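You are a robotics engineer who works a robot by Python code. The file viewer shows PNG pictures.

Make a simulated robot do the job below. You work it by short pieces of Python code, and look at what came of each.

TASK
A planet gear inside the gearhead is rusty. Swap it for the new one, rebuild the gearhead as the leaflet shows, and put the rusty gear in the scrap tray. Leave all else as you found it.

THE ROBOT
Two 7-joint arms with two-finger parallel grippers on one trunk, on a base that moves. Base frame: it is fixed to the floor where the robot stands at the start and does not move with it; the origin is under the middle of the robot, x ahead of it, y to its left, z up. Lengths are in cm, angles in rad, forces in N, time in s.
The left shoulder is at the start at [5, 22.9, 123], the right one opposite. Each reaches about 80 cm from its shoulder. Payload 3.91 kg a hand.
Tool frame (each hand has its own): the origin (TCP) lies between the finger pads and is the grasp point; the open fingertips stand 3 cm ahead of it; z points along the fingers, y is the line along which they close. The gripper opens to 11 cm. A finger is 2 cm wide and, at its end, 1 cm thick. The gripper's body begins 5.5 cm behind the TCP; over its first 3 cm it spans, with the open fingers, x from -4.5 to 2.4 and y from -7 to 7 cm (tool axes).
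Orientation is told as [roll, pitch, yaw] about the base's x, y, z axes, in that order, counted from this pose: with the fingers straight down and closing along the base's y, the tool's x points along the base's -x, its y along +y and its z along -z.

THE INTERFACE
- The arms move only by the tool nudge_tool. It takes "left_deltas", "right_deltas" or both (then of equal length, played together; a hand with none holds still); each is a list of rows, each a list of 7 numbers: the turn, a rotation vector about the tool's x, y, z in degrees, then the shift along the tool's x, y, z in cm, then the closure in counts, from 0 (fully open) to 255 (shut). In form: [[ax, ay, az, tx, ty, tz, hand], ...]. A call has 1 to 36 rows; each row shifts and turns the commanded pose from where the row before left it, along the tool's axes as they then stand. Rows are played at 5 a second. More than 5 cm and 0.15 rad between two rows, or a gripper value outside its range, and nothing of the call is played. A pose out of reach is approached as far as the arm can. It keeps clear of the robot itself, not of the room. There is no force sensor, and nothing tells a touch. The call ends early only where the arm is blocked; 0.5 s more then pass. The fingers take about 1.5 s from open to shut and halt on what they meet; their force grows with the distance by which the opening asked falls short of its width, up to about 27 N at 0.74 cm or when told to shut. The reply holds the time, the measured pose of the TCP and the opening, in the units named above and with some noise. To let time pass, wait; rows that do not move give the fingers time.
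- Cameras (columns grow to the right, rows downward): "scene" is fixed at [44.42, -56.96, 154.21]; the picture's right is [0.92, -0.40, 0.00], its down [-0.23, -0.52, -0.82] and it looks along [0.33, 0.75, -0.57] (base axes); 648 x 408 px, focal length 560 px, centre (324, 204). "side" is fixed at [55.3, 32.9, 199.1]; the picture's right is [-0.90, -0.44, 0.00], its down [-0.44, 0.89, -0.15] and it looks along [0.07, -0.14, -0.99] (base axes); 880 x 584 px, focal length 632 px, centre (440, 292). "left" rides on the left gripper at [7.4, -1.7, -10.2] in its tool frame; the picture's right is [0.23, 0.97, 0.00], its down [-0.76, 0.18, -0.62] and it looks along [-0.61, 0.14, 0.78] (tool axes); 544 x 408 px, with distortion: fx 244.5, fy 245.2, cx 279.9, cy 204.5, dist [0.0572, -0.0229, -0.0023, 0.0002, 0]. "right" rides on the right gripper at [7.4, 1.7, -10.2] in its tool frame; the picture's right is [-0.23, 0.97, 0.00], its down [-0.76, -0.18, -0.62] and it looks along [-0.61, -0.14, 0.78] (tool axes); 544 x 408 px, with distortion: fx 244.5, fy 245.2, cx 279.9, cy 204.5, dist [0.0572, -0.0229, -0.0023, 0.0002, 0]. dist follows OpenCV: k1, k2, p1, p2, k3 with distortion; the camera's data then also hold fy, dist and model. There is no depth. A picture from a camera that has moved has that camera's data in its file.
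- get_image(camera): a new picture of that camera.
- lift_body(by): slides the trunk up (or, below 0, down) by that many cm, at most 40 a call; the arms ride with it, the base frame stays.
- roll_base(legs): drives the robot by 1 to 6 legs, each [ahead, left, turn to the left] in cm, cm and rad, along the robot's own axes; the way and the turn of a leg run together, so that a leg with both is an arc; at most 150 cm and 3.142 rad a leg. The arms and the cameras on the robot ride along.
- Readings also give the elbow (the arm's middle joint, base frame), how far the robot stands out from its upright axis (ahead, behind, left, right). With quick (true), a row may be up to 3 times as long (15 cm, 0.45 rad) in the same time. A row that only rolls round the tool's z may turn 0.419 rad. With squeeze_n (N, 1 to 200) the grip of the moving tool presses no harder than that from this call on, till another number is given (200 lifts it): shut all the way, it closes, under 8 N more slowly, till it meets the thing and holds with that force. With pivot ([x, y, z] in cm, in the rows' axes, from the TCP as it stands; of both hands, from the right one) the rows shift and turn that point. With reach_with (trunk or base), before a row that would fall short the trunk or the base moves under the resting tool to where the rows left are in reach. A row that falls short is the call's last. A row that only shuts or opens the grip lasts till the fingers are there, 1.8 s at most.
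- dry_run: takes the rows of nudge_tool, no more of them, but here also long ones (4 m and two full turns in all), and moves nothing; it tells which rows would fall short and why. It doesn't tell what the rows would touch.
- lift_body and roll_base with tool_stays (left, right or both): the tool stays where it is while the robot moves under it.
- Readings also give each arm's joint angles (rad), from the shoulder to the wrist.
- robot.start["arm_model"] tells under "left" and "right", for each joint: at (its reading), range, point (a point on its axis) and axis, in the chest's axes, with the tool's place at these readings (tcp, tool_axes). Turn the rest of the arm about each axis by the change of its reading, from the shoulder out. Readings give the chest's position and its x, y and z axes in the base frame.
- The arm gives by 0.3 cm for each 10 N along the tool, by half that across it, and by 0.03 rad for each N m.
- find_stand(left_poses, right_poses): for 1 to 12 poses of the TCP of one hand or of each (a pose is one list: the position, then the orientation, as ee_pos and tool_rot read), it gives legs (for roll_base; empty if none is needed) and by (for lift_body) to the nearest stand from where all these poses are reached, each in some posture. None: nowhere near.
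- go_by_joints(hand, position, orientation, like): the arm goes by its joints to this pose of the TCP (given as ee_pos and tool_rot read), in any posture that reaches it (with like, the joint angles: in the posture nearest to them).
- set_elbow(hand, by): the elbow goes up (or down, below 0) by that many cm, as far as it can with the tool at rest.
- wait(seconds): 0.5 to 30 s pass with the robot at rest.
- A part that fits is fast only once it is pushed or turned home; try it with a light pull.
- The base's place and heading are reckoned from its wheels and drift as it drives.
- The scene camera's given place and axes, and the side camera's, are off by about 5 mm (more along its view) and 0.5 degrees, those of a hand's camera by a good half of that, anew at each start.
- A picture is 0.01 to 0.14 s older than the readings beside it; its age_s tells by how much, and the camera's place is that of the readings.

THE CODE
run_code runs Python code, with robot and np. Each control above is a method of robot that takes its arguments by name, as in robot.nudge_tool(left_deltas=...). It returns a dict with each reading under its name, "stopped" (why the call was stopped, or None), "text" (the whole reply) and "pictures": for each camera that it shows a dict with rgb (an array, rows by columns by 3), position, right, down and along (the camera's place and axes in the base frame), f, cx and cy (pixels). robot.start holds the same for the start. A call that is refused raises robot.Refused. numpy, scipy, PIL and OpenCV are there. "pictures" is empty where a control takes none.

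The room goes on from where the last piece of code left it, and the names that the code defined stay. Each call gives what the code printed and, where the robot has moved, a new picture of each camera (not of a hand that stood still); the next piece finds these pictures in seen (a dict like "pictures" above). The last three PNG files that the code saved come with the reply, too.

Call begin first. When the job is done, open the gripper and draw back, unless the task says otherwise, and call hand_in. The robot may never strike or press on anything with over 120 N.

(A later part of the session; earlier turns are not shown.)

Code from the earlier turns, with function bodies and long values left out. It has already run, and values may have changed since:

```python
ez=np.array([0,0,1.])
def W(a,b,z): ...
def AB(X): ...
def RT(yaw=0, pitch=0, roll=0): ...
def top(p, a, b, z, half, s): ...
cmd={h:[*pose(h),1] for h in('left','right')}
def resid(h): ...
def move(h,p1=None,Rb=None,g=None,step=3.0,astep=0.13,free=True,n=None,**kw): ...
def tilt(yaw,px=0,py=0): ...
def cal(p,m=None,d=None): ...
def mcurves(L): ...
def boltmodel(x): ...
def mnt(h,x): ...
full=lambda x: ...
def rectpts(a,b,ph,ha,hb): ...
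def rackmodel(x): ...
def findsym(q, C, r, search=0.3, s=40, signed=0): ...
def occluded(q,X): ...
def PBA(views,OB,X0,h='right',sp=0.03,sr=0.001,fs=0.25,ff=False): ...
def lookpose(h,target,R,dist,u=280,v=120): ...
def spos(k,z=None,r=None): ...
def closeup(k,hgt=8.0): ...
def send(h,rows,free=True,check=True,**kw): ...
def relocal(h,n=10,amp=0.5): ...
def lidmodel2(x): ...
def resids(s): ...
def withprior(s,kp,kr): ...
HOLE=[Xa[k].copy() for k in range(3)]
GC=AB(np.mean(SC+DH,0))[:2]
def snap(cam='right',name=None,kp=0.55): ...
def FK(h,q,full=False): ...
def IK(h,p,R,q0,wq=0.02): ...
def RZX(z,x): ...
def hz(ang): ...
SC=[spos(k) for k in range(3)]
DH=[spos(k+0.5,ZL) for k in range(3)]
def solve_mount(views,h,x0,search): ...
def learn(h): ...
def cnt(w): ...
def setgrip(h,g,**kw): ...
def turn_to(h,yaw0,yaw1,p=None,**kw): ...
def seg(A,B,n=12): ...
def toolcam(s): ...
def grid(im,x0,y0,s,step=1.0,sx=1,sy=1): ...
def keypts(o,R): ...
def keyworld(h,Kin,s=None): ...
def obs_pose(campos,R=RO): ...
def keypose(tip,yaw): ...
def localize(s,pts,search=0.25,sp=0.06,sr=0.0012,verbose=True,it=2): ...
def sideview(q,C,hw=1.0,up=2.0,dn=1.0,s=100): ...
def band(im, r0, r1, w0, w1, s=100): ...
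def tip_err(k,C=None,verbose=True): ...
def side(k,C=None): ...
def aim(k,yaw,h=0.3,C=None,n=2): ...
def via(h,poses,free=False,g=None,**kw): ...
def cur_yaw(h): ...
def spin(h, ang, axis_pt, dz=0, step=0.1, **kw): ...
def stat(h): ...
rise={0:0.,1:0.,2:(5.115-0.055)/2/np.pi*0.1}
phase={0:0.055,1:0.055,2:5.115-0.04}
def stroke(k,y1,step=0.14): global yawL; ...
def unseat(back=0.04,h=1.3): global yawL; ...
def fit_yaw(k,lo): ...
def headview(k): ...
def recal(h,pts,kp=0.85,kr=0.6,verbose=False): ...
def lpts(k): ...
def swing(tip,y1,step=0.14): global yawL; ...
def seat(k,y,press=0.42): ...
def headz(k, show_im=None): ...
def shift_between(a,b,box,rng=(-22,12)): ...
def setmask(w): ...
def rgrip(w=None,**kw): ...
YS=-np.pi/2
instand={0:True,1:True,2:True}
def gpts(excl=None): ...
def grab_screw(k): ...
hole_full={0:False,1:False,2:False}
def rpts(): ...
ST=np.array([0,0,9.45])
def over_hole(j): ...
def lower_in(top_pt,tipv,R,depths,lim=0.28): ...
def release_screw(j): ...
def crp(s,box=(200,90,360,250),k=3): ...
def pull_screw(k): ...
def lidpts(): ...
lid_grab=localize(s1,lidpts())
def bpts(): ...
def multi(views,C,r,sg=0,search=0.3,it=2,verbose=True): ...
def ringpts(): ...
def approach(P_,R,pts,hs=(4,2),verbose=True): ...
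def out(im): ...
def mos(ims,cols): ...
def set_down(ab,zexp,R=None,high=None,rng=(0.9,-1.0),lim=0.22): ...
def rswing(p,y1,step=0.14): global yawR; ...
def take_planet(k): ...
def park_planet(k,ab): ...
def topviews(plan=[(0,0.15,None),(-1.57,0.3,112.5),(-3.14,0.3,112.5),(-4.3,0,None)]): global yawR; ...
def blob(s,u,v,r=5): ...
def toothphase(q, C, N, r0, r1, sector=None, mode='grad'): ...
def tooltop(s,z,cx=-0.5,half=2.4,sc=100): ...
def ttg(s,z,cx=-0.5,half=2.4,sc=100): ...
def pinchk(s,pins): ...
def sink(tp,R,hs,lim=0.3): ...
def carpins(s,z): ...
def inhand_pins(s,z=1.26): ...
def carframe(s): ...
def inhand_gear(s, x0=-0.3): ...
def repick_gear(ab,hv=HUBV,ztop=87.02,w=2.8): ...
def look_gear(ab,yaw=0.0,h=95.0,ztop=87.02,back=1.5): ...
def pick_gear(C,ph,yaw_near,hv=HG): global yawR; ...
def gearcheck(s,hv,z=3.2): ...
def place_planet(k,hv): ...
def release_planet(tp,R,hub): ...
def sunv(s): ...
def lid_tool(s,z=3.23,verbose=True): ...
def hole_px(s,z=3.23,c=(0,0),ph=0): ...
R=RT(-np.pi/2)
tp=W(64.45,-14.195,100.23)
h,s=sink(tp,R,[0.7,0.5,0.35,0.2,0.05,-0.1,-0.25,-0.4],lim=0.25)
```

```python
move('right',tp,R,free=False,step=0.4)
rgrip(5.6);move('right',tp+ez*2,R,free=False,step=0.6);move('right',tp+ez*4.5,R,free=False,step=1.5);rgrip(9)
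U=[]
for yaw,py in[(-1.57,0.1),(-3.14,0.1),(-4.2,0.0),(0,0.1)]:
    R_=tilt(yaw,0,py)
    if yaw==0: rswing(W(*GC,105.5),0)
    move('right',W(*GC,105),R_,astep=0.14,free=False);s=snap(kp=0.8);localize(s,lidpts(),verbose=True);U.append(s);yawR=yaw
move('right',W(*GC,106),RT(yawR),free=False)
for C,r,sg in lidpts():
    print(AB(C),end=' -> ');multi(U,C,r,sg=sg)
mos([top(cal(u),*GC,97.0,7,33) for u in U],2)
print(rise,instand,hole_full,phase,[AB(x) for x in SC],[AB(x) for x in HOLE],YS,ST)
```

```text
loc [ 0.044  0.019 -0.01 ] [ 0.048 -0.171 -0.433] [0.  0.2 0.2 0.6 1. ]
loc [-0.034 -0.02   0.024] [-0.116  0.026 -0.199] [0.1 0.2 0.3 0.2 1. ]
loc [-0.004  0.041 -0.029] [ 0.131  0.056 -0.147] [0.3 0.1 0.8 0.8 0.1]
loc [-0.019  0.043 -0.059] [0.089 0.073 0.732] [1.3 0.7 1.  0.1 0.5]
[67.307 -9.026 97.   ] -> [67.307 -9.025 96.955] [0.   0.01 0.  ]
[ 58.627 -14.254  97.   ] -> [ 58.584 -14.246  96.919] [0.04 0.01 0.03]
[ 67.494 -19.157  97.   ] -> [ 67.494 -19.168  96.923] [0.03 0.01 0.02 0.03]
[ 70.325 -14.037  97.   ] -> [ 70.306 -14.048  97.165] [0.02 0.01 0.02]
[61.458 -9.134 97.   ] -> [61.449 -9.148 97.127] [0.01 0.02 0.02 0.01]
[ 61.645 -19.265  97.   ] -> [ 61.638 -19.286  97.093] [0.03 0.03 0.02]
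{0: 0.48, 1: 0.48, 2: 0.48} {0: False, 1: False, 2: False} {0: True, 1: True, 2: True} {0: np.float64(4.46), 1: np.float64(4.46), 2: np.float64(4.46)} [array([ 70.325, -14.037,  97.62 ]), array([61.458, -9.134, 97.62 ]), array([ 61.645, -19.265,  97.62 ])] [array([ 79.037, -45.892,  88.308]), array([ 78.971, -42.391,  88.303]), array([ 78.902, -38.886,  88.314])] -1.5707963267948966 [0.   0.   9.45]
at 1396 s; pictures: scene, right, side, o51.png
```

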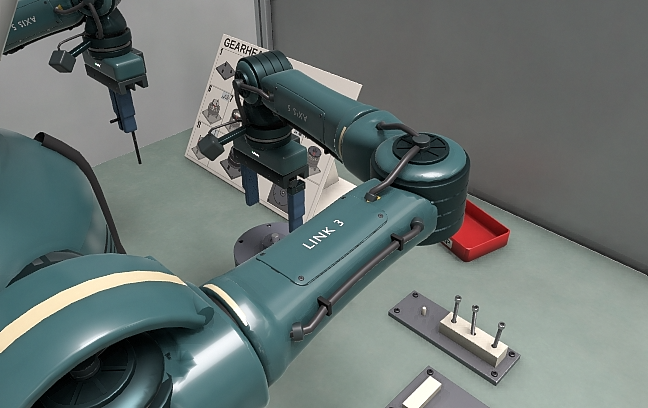

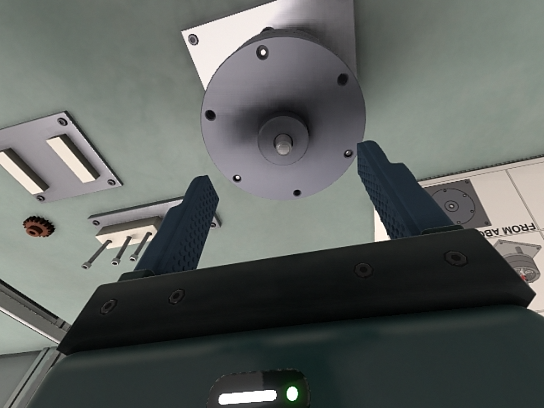

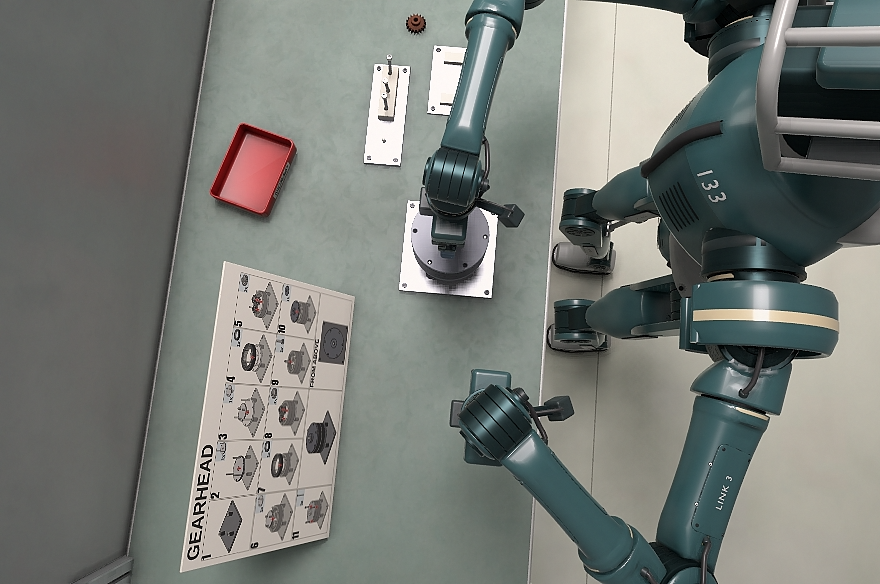

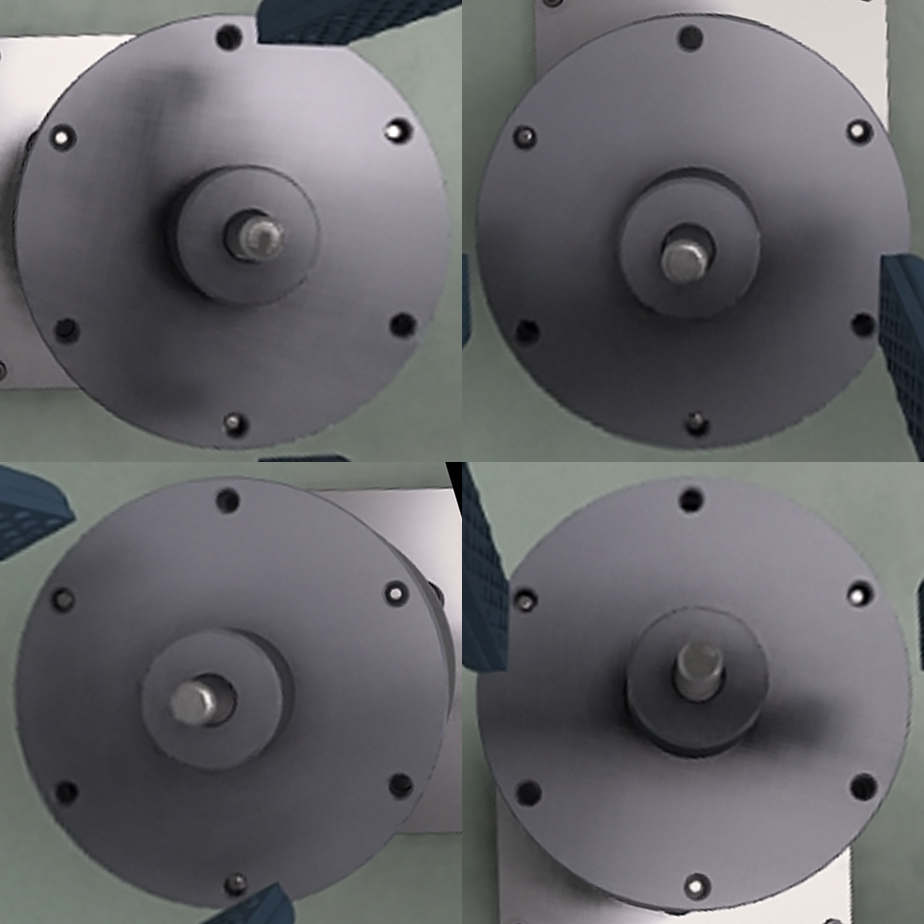

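```python
rswing(W(72,-36,106),-0.6);rgrip(9)
V=[]
for yaw,pp in[(0,(79+2,-42.4,100)),(-1.57,(79,-42.4-3,100)),(-3.14,(79-2,-42.4,100))]:
    rswing(W(*pp),yaw);s=snap(kp=0.8);localize(s,rpts());V.append(s)
HD=[multi(V,np.r_[HOLE[j][:2],93.5],0.47,sg=0,search=0.7) for j in range(3)]
print([AB(HD[j]-HOLE[j]) for j in range(3)])
mos([top(cal(u),79,-42.4,93.5,5,45) for u in V],3)
```

```text
loc [ 0.002  0.051 -0.017] [ 0.344  0.26  -0.593] [0.1 0.3 0.7 0.2]
loc [-0.052 -0.023  0.001] [-0.224  0.219 -0.056] [0.1 0.2]
loc [-0.027 -0.075  0.009] [-0.31  -0.011  0.771] [0.2 0.7 0.1 0.3]
[ 78.752 -46.325  93.539] [0.   0.01 0.  ]
[ 79.024 -41.842  93.289] [0.03 0.08 0.06]
[ 78.862 -38.933  93.243] [0.06 0.07 0.05]
[array([-0.285, -0.433,  5.231]), array([0.053, 0.55 , 4.986]), array([-0.04 , -0.046,  4.929])]
at 1405 s; pictures: scene, right, side, o52.png
```

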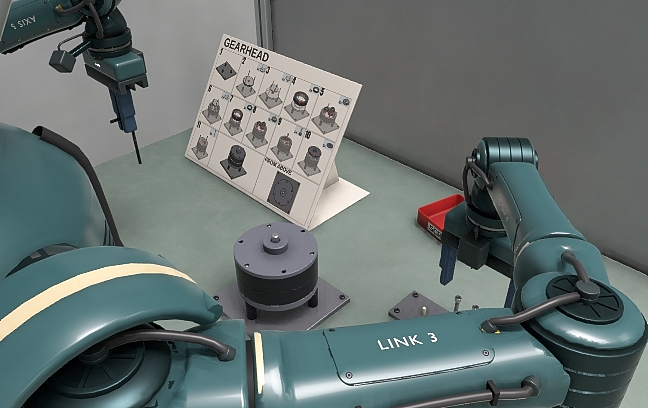

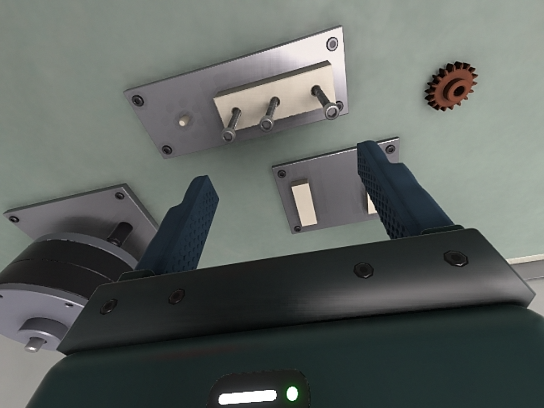

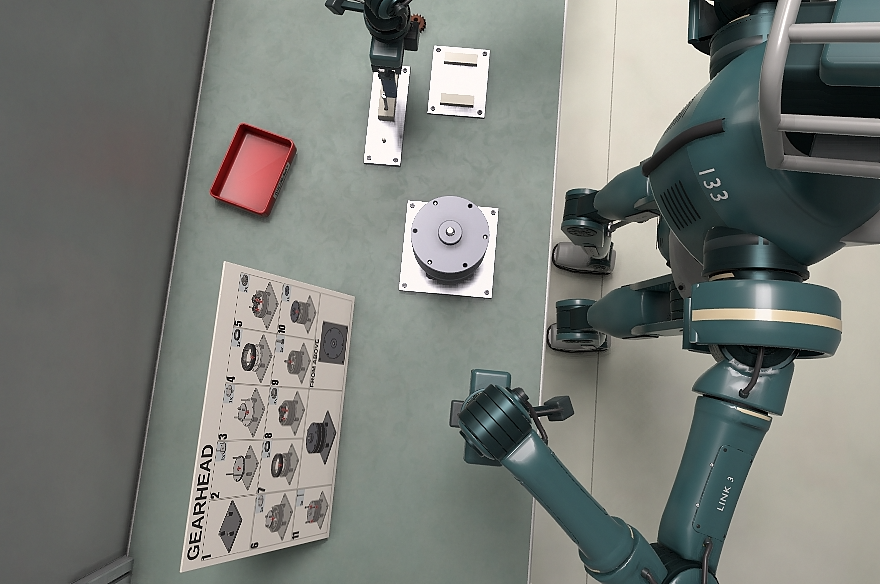

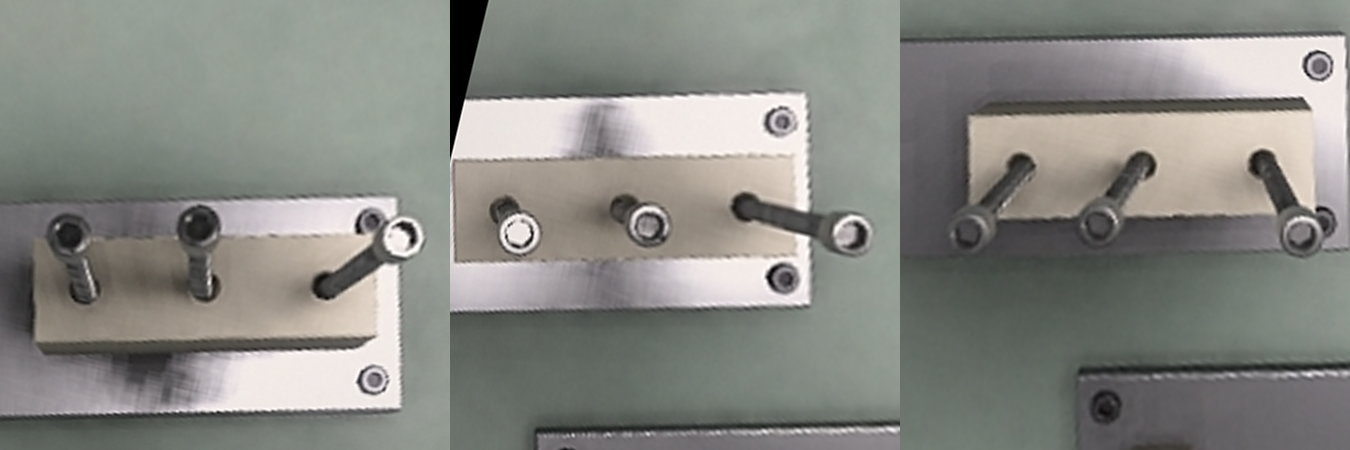

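```python
HD=[W(78.78,-46.31,93.5),W(79.01,-41.83,93.5),W(78.83,-38.95,93.5)]
def pick_screw(j):
    R=RT(YS);tp=HD[j]+ez*2.1
    rswing(tp+ez*4,YS);rgrip(2.6)
    move('right',tp+ez*2,R,free=False,step=1);recal('right',rpts(),kp=0.6,verbose=True)
    c=np.r_[HOLE[j][:2],tp[2]];d=tp-c;tp2=c+R[:,0]*(R[:,0]@d)   # centred along the closing line, at the head across it
    move('right',tp2+ez*0.8,R,free=False,step=0.5);move('right',tp2,R,free=False,step=0.4);s0=snap();stat('right')
    w=rgrip(1.5);w=rgrip();print('w',w);assert 0.75<w<1.05
    move('right',c,R,free=False,step=0.15);stat('right');s1=snap()
    move('right',c+ez*1.0,R,free=False,step=0.4);move('right',c+ez*2.6,R,free=False,step=0.4);stat('right');move('right',c+ez*6,R,free=False,step=1);move('right',c+ez*13,R,free=False,step=2)
    hole_full[j]=False;s2=snap()
    mos([ttg(s0,2.1,0,1.5,130),ttg(s1,2.1,0,1.5,130),ttg(s2,2.1,0,1.5,130),ttg(s2,9.45,0,1.5,130)],4);return s2
s2=pick_screw(2)
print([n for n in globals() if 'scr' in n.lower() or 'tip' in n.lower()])
```

```text
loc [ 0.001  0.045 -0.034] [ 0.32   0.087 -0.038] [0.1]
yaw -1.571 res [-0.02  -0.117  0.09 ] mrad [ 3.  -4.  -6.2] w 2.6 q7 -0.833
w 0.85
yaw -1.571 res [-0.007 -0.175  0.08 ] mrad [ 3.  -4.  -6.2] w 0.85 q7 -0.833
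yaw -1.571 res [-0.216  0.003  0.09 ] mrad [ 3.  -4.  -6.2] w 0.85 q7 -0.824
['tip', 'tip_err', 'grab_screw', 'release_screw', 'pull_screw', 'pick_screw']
at 1418 s; pictures: scene, right, side, o53.png
```

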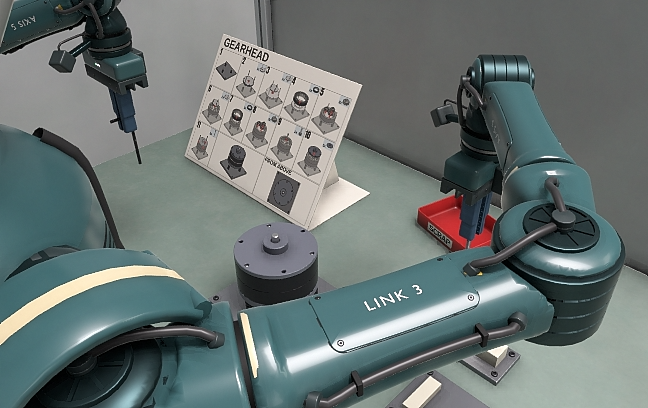

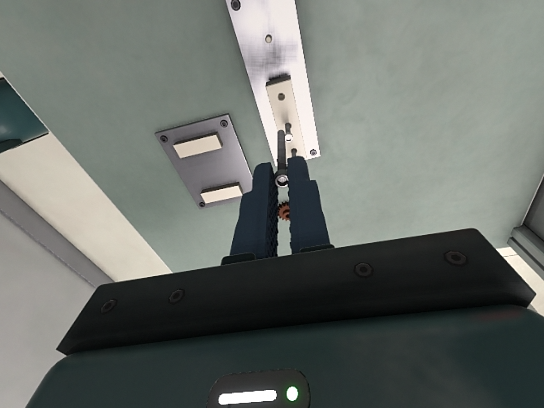

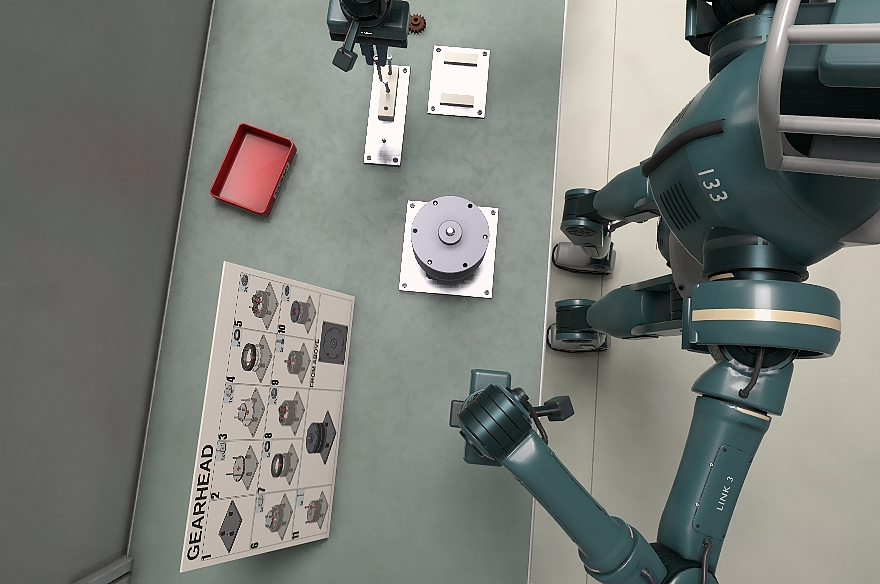

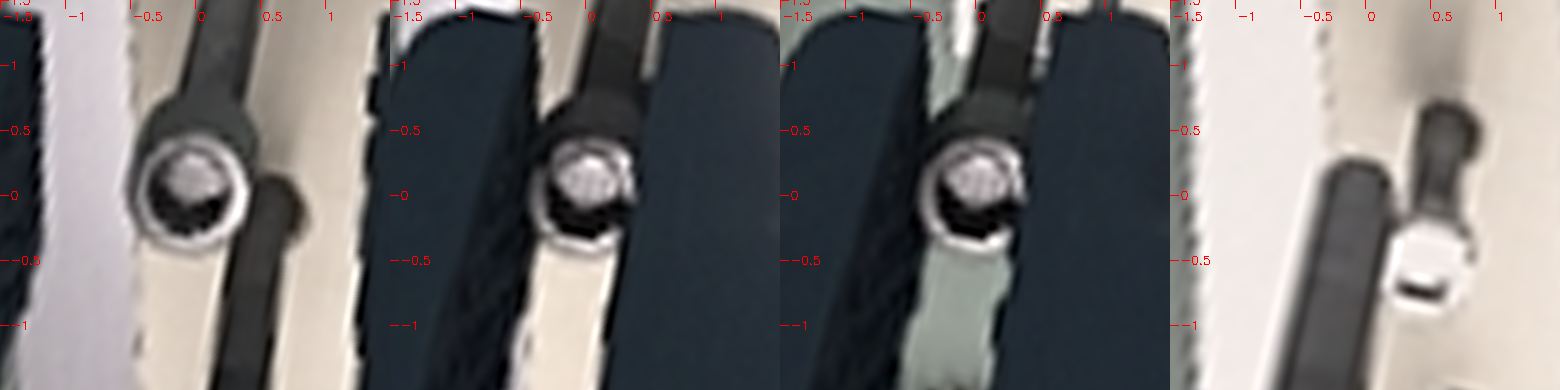

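```python
def gp2(excl=None): return [(x,0.385,1) for x in DH]+[(SC[j]+ez*rise[j],0.47,0) if instand[j] else (SC[j]-ez*0.62,0.385,1) for j in range(3) if j!=excl]
def over_hole(k,tipv):
    R=RT(YS);topp=SC[k]-ez*0.62;tp=topp-R@tipv
    p=cmd['right'][0];move('right',np.r_[p[:2],111],free=False);move('right',np.r_[tp[:2],111],R,free=False)
    recal('right',gp2(),verbose=True);move('right',tp+ez*1.5,R,free=False,step=1.5);recal('right',gp2(k),verbose=True)
    move('right',tp+ez*0.5,R,free=False,step=0.5);p_,R_,s=recal('right',gp2(k),kp=0.5,verbose=True)
    print('tip',AB(p_+R_@tipv-topp));im=ttg(s,tipv[2],0,1.5,130);im2=top(cal(s),*AB(topp),1.5,130);mos([im,im2],2)
    return topp,R
tipv=np.array([0.02,-0.04,9.45]);topp,R=over_hole(2,tipv)
```

```text
loc [0.014 0.011 0.011] [ 0.134 -0.034  0.386] [0.6 0.1 0.1 0.3]
loc [ 0.008  0.013 -0.046] [-0.047  0.087  0.623] [0.9 0.1 0.3]
loc [ 0.038  0.072 -0.026] [ 0.249 -0.134 -0.229] [0.2 0.3 0.1]
tip [-0.036 -0.04   0.369]
at 1422 s; pictures: scene, right, side, o54.png
```

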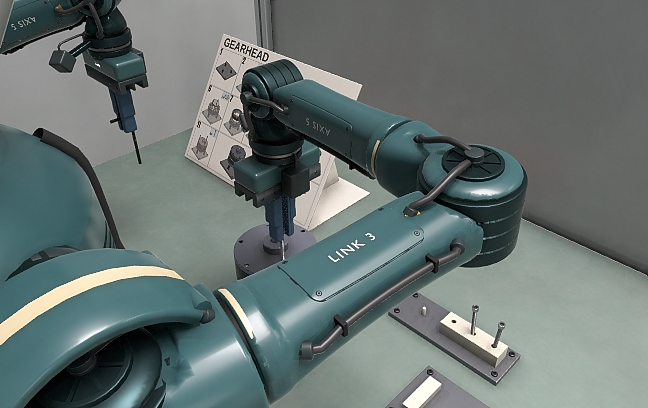

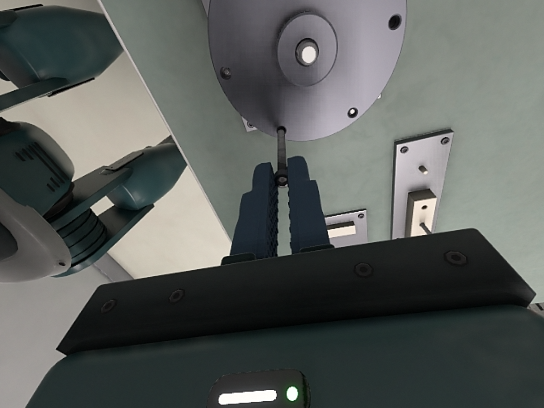

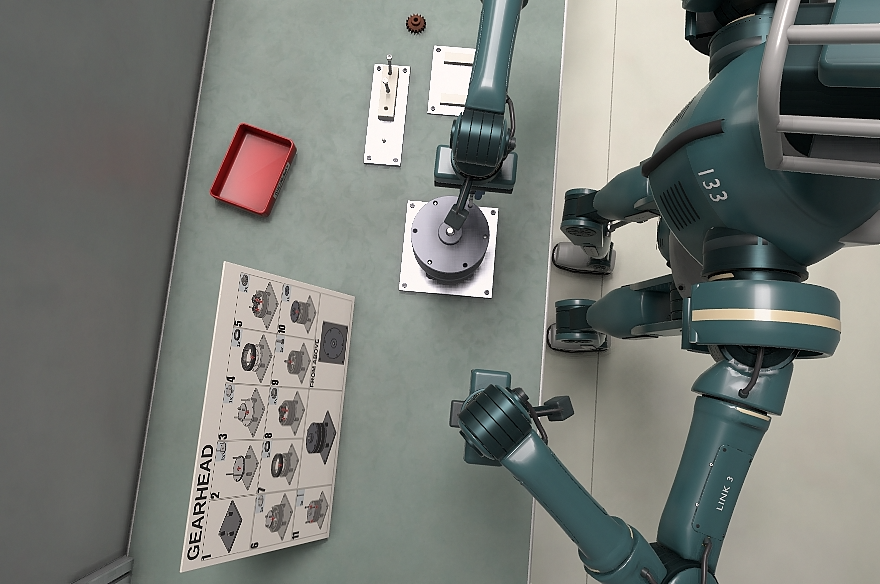

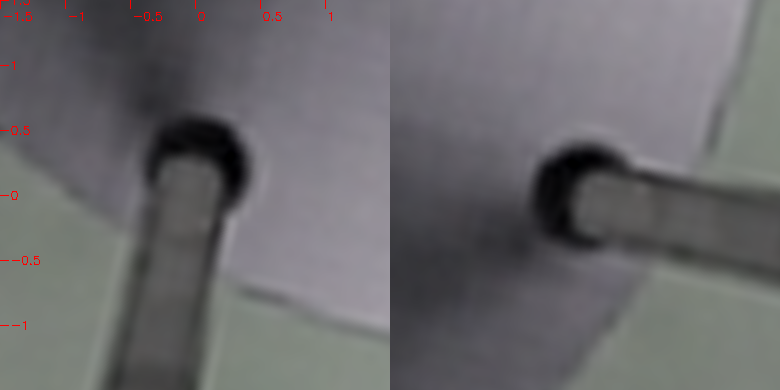

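```python
def insert(topp,R,tipv):
    d=lower_in(topp,tipv,R,[-0.1,0.15,0.4,0.7,1.1,1.6,2.2,2.8,3.4,4.0,4.6,5.1,5.5,5.8,6.05,6.25,6.4,6.55,6.7],lim=0.27)
    s=snap();print('stop',d,AB(s['tp']));out(ttg(s,2.1,0,2,120));return d
d=insert(topp,R,tipv)
```

```text
depth -0.1 [-0.003  0.024  0.11 ] [-2.   3.   1.8]
depth 0.15 [ 0.055 -0.074  0.13 ] [-2.   3.   0.8]
depth 0.4 [0.091 0.019 0.1  ] [-2.   1.   0.8]
depth 0.7 [-0.04  -0.015  0.08 ] [-2.   1.   0.8]
depth 1.1 [ 0.01  0.03 -0.  ] [-0.   1.   1.8]
depth 1.6 [0.021 0.004 0.24 ] [-2.   3.   0.8]
depth 2.2 [-0.016 -0.035 -0.04 ] [-0.   3.   0.8]
depth 2.8 [0.076 0.036 0.11 ] [-0.   1.   0.8]
depth 3.4 [ 0.012 -0.046  0.06 ] [-2.   3.   0.8]
depth 4.0 [ 0.003 -0.096  0.1  ] [-2.   3.   0.8]
depth 4.6 [ 0.118 -0.077  0.15 ] [-0.   1.   0.8]
depth 5.1 [0.041 0.028 0.1  ] [-2.   3.   1.8]
depth 5.5 [-0.074 -0.045  0.14 ] [-2.   3.   0.8]
depth 5.8 [0.06  0.021 0.11 ] [-2.   3.   0.8]
depth 6.05 [-0.005  0.047  0.15 ] [-2.   3.   0.8]
depth 6.25 [0.123 0.018 0.1  ] [-2.   1.   1.8]
depth 6.4 [ 0.019 -0.027  0.13 ] [-2.   1.   1.8]
depth 6.55 [ 0.028 -0.031  0.28 ] [-2.   3.   1.8]
stop 6.55 [ 61.658 -19.29  100.046]
at 1433 s; pictures: scene, right, side, o55.png
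```

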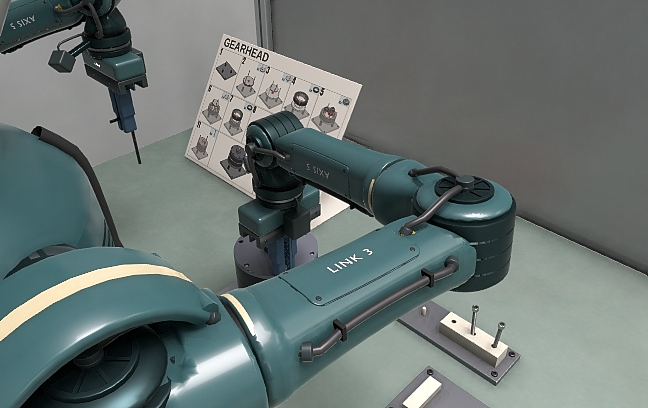

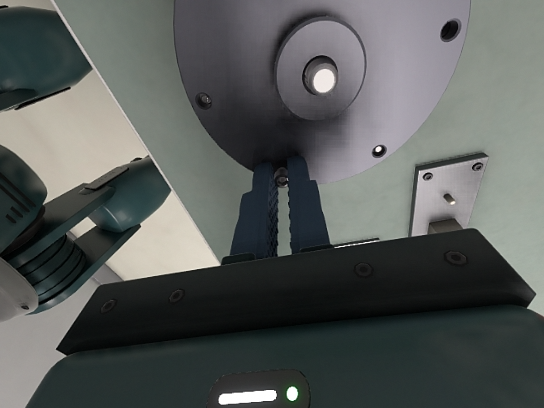

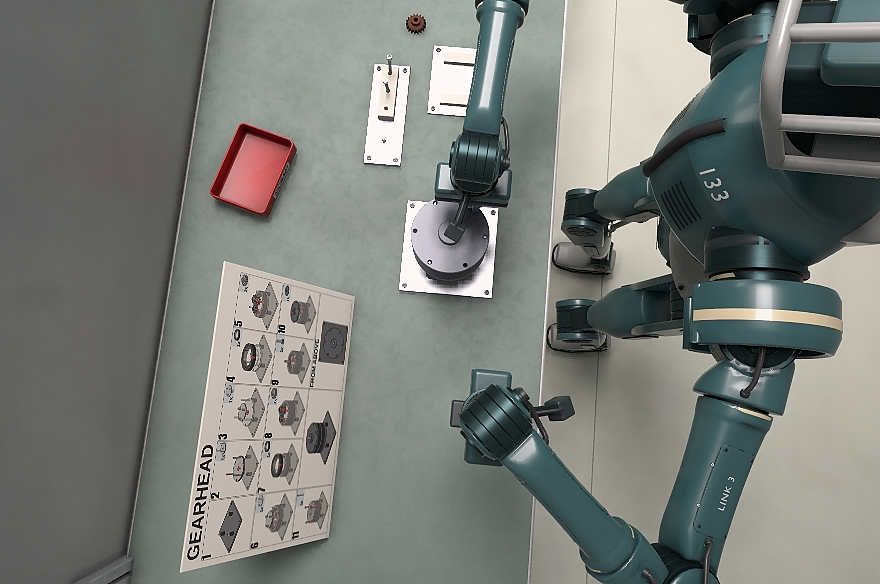

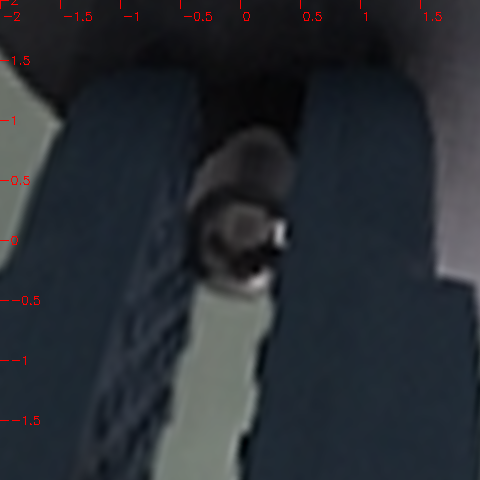

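```python
def let_screw(k):
    p=cmd['right'][0].copy();p[2]=100.15;move('right',p,free=False);rgrip(2.4);s=snap();move('right',p+ez*1.5,free=False,step=0.6);move('right',p+ez*6,free=False,step=2)
    instand[k]=True;rise[k]=0.48;return s
s=let_screw(2);out(ttg(s,2.1,0,2,120))
move('right',W(76,-36,104),free=False)
s2=pick_screw(1)
```

```text
loc [-0.069  0.055 -0.007] [0.088 0.312 0.077] [0.1]
yaw -1.571 res [0.093 0.058 0.05 ] mrad [4.  0.  1.8] w 2.54 q7 -0.895
w 0.89
yaw -1.571 res [-0.109 -0.032  0.06 ] mrad [ 6.  -2.   0.8] w 0.88 q7 -0.902
yaw -1.571 res [ 0.039  0.017 -0.08 ] mrad [4.  0.  0.8] w 0.88 q7 -0.899
at 1449 s; pictures: scene, right, side, o56.png, o57.png
```

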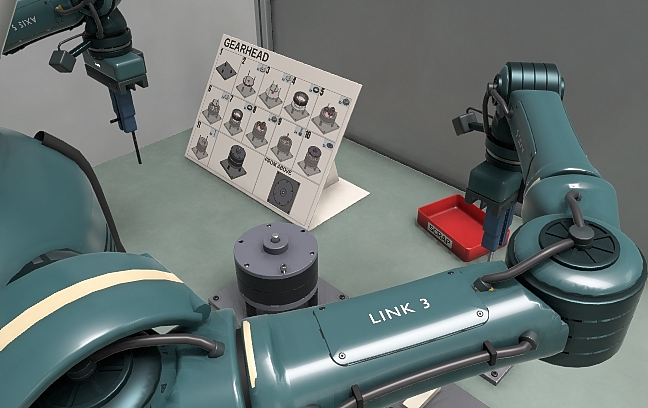

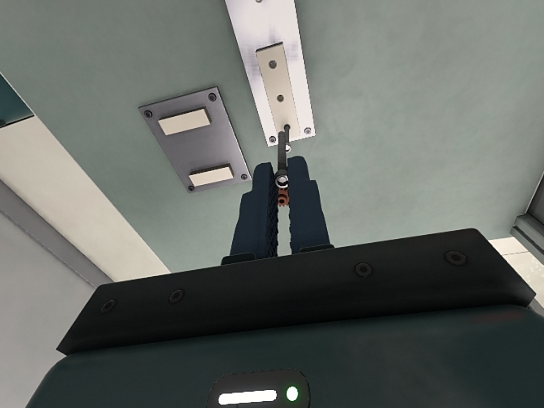

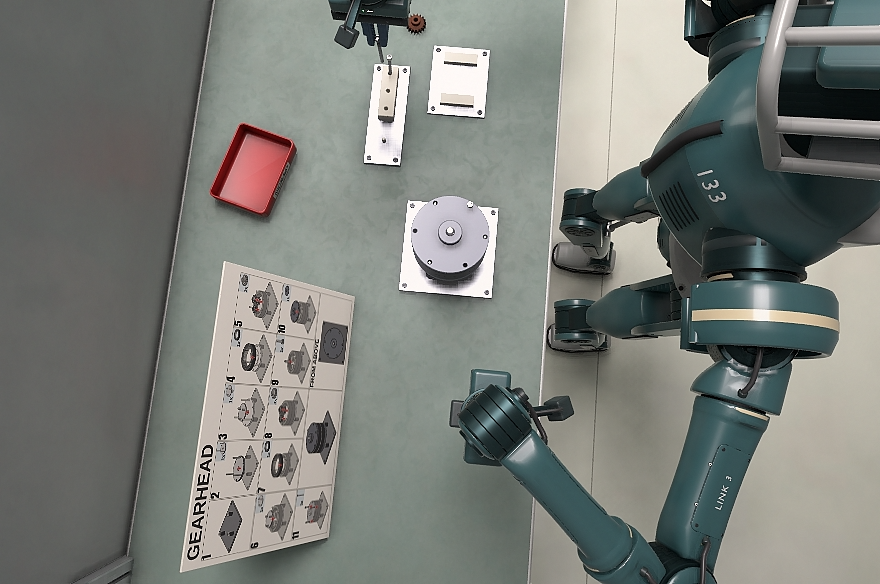

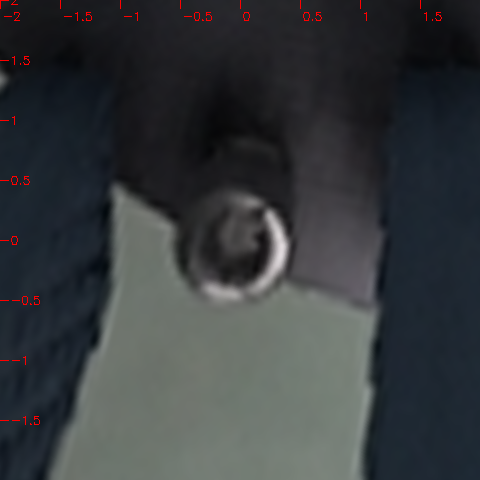

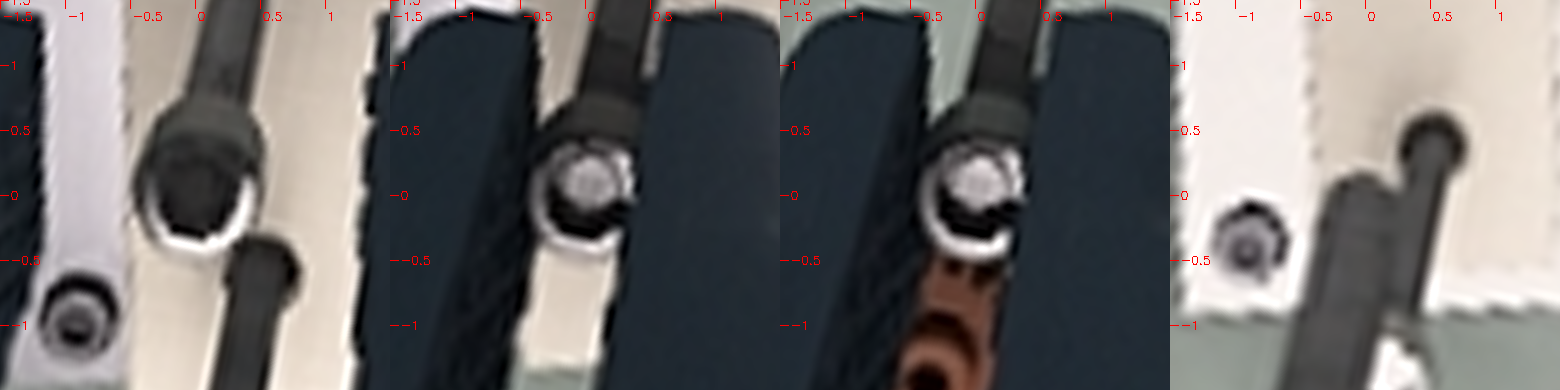

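```python
tipv=np.array([-0.09,-0.03,9.45]);topp,R=over_hole(1,tipv)
```

```text
loc [ 0.052  0.043 -0.02 ] [ 0.258 -0.177 -0.075] [0.1 0.7 0.3 0.4]
loc [ 0.006  0.018 -0.004] [ 0.014  0.074 -0.096] [0.2 0.2 0.4]
loc [-0.     0.008 -0.003] [-0.052  0.092 -0.128] [0.2 0.5 0.4]
tip [-0.066  0.047  0.482]
at 1455 s; pictures: scene, right, side, o58.png
```

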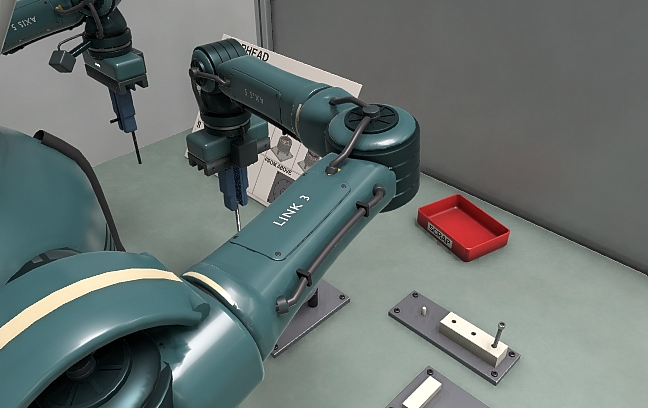

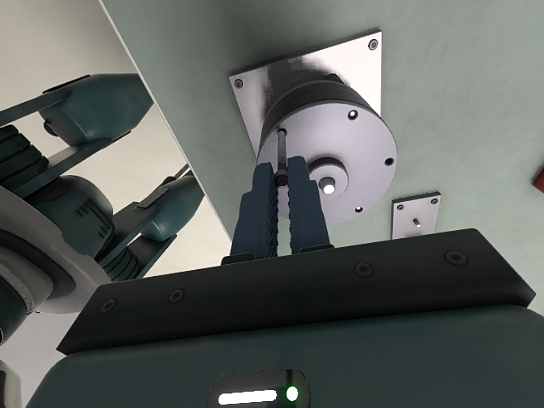

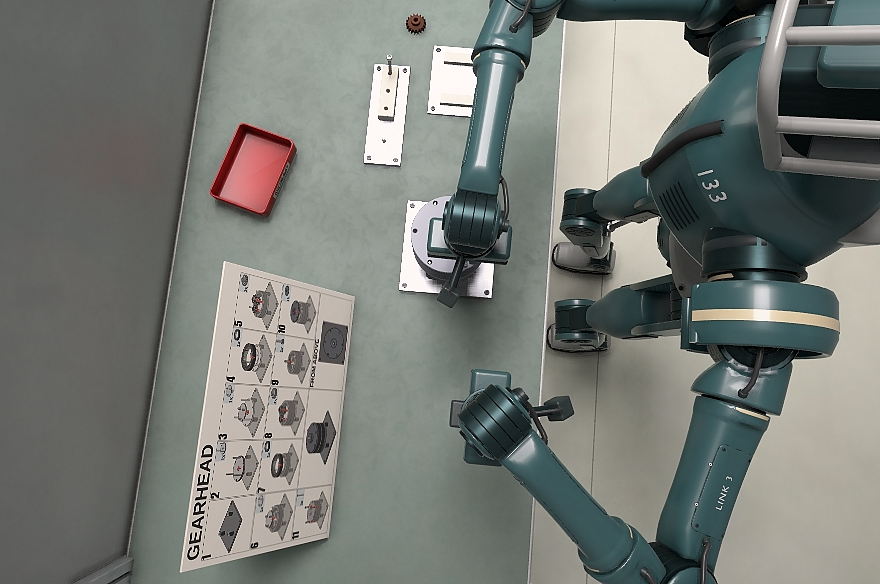

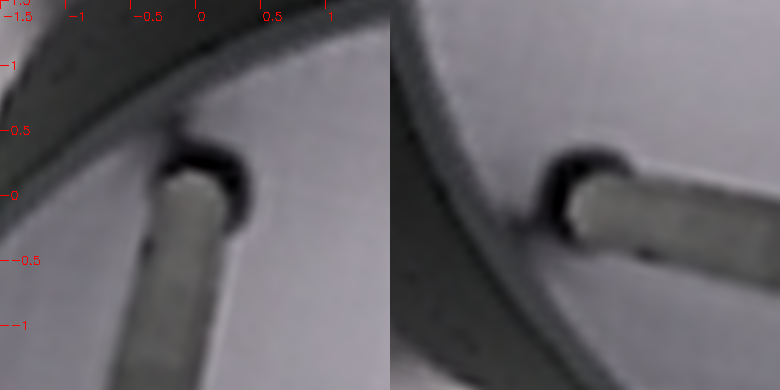

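```python
def insert(topp,R,tipv,headv=np.array([-0.02,0,9.45])):
    base=[]
    for d in [-0.1,0.15,0.4,0.7,1.1,1.6,2.2,2.8,3.4,4.0,4.6,5.1,5.5,5.8,6.05,6.25,6.4]:
        f=np.clip(d/6.5,0,1);v=tipv*(1-f)+headv*f
        move('right',topp-ez*d-R@v,R,free=False,step=0.5);dp,dr=resid('right');base.append(round(dp[2],2))
        if dp[2]>0.3:
            dp2=snap();print('contact?',d,AB(dp),AB(dp2['tp']-dp2['cp']));break
    s=snap();print('stop',d,base,AB(s['tp']));out(ttg(s,2.1,0,2,120));return d
d=insert(topp,R,tipv)
if d>6.0:
    s=let_screw(1);out(ttg(s,2.1,0,2,120))
    move('right',W(76,-36,105),free=False)
    s2=pick_screw(0)
```

```text
stop 6.4 [np.float64(0.06), np.float64(0.06), np.float64(0.02), np.float64(-0.06), np.float64(-0.12), np.float64(0.2), np.float64(0.07), np.float64(0.08), np.float64(0.18), np.float64(0.12), np.float64(0.02), np.float64(-0.03), np.float64(-0.07), np.float64(0.1), np.float64(0.05), np.float64(0.09), np.float64(0.12)] [ 61.43   -9.063 100.091]
loc [ 0.02  -0.017 -0.029] [ 0.028  0.107 -0.38 ] [0.2 0.2 0.1 0.3]
yaw -1.571 res [-0.147  0.028  0.15 ] mrad [ 1.   2.  -4.2] w 2.58 q7 -0.97
w 0.93
yaw -1.571 res [-0.128 -0.042  0.14 ] mrad [-7.  -2.  -0.2] w 0.93 q7 -0.963
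yaw -1.571 res [-0.016  0.107  0.21 ] mrad [-5.  -2.  -0.2] w 0.92 q7 -0.956
at 1483 s; pictures: scene, right, side, o59.png, o60.png, o61.png
```

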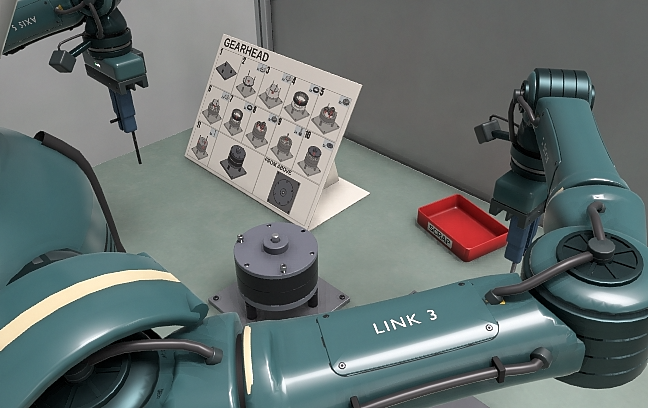

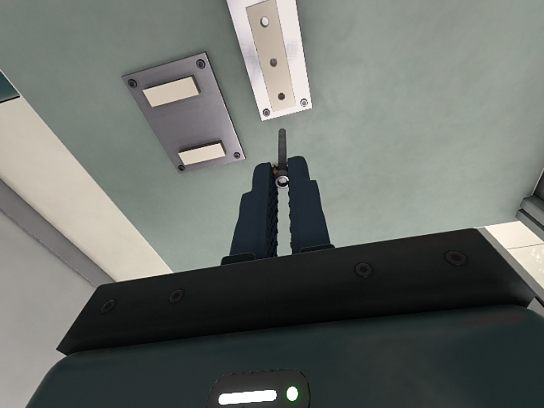

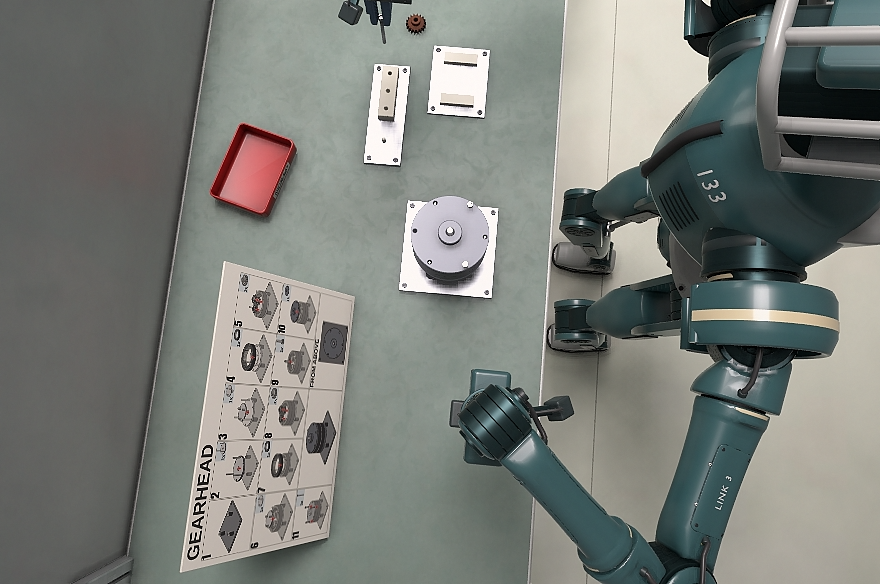

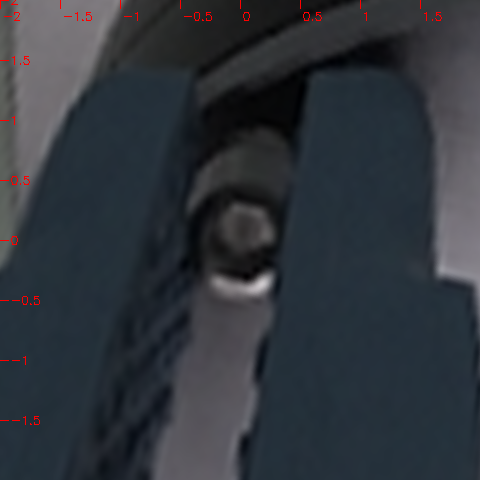

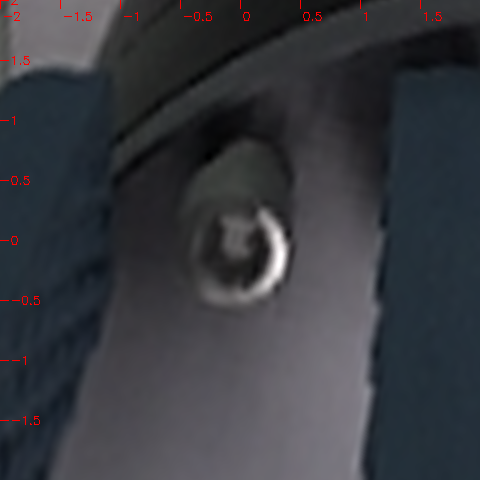

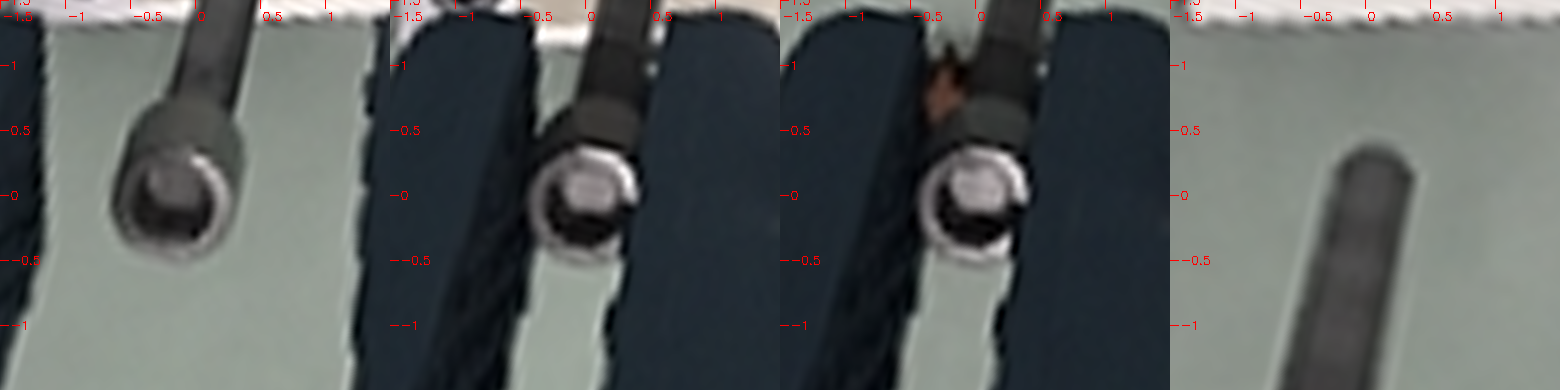

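```python
tipv=np.array([0.12,0.08,9.45]);topp,R=over_hole(0,tipv)
```

```text
loc [-0.032  0.088 -0.008] [0.351 0.429 0.316] [0.4 0.  0.5 0.4 0.1]
loc [-0.017 -0.007  0.01 ] [-0.032  0.172  0.45 ] [0.8 0.3 0.7 0.5]
loc [0.002 0.07  0.039] [0.028 0.306 0.25 ] [0.8 0.7 0.1 0.4]
tip [-0.071  0.056  0.497]
at 1488 s; pictures: scene, right, side, o62.png
```

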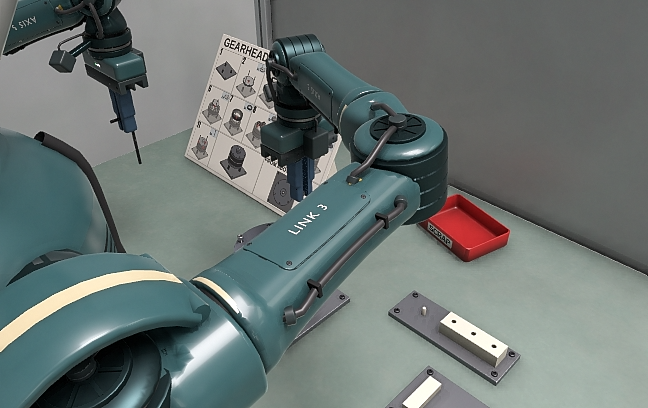

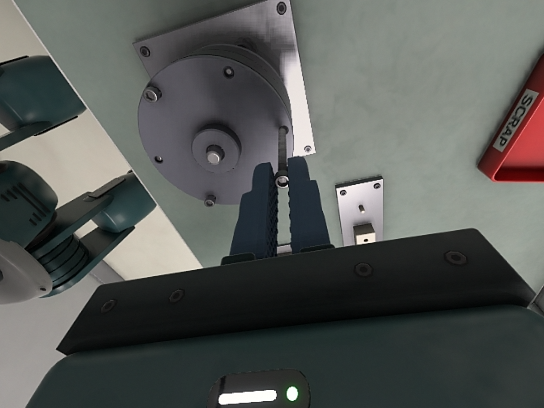

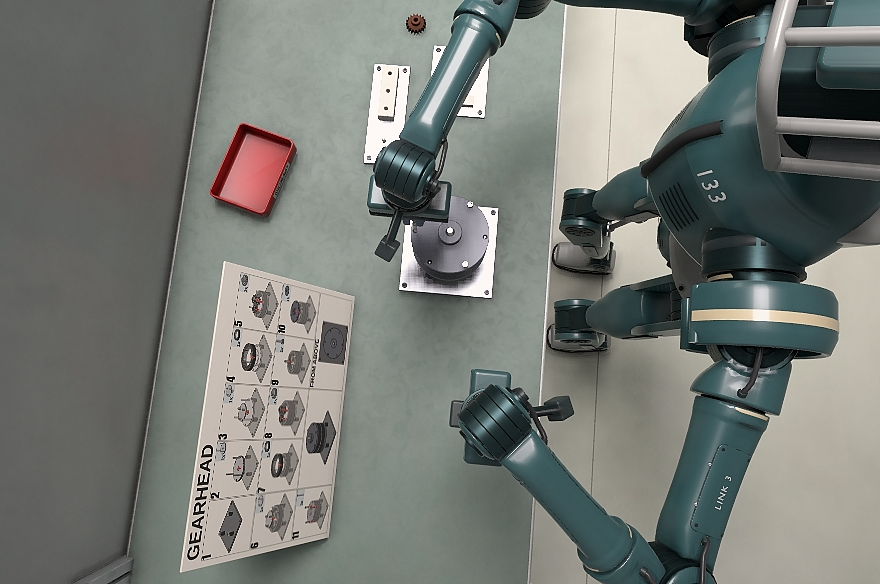

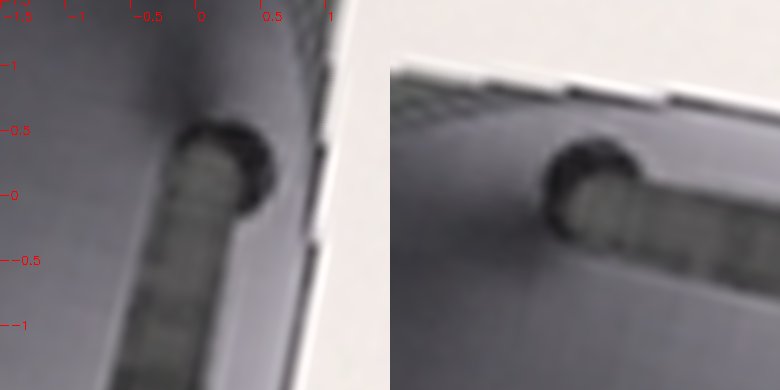

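```python
tipv=np.array([0.2,0.0,9.45])
move('right',topp+ez*0.2-R@tipv,R,free=False,step=0.3);s=snap();stat('right');out(ttg(s,9.45,0,1.2,200))
```

```text
yaw -1.571 res [-0.079 -0.001 -0.09 ] mrad [-1.   7.  -0.2] w 0.92 q7 -0.358
at 1489 s; pictures: scene, side, o63.png
```

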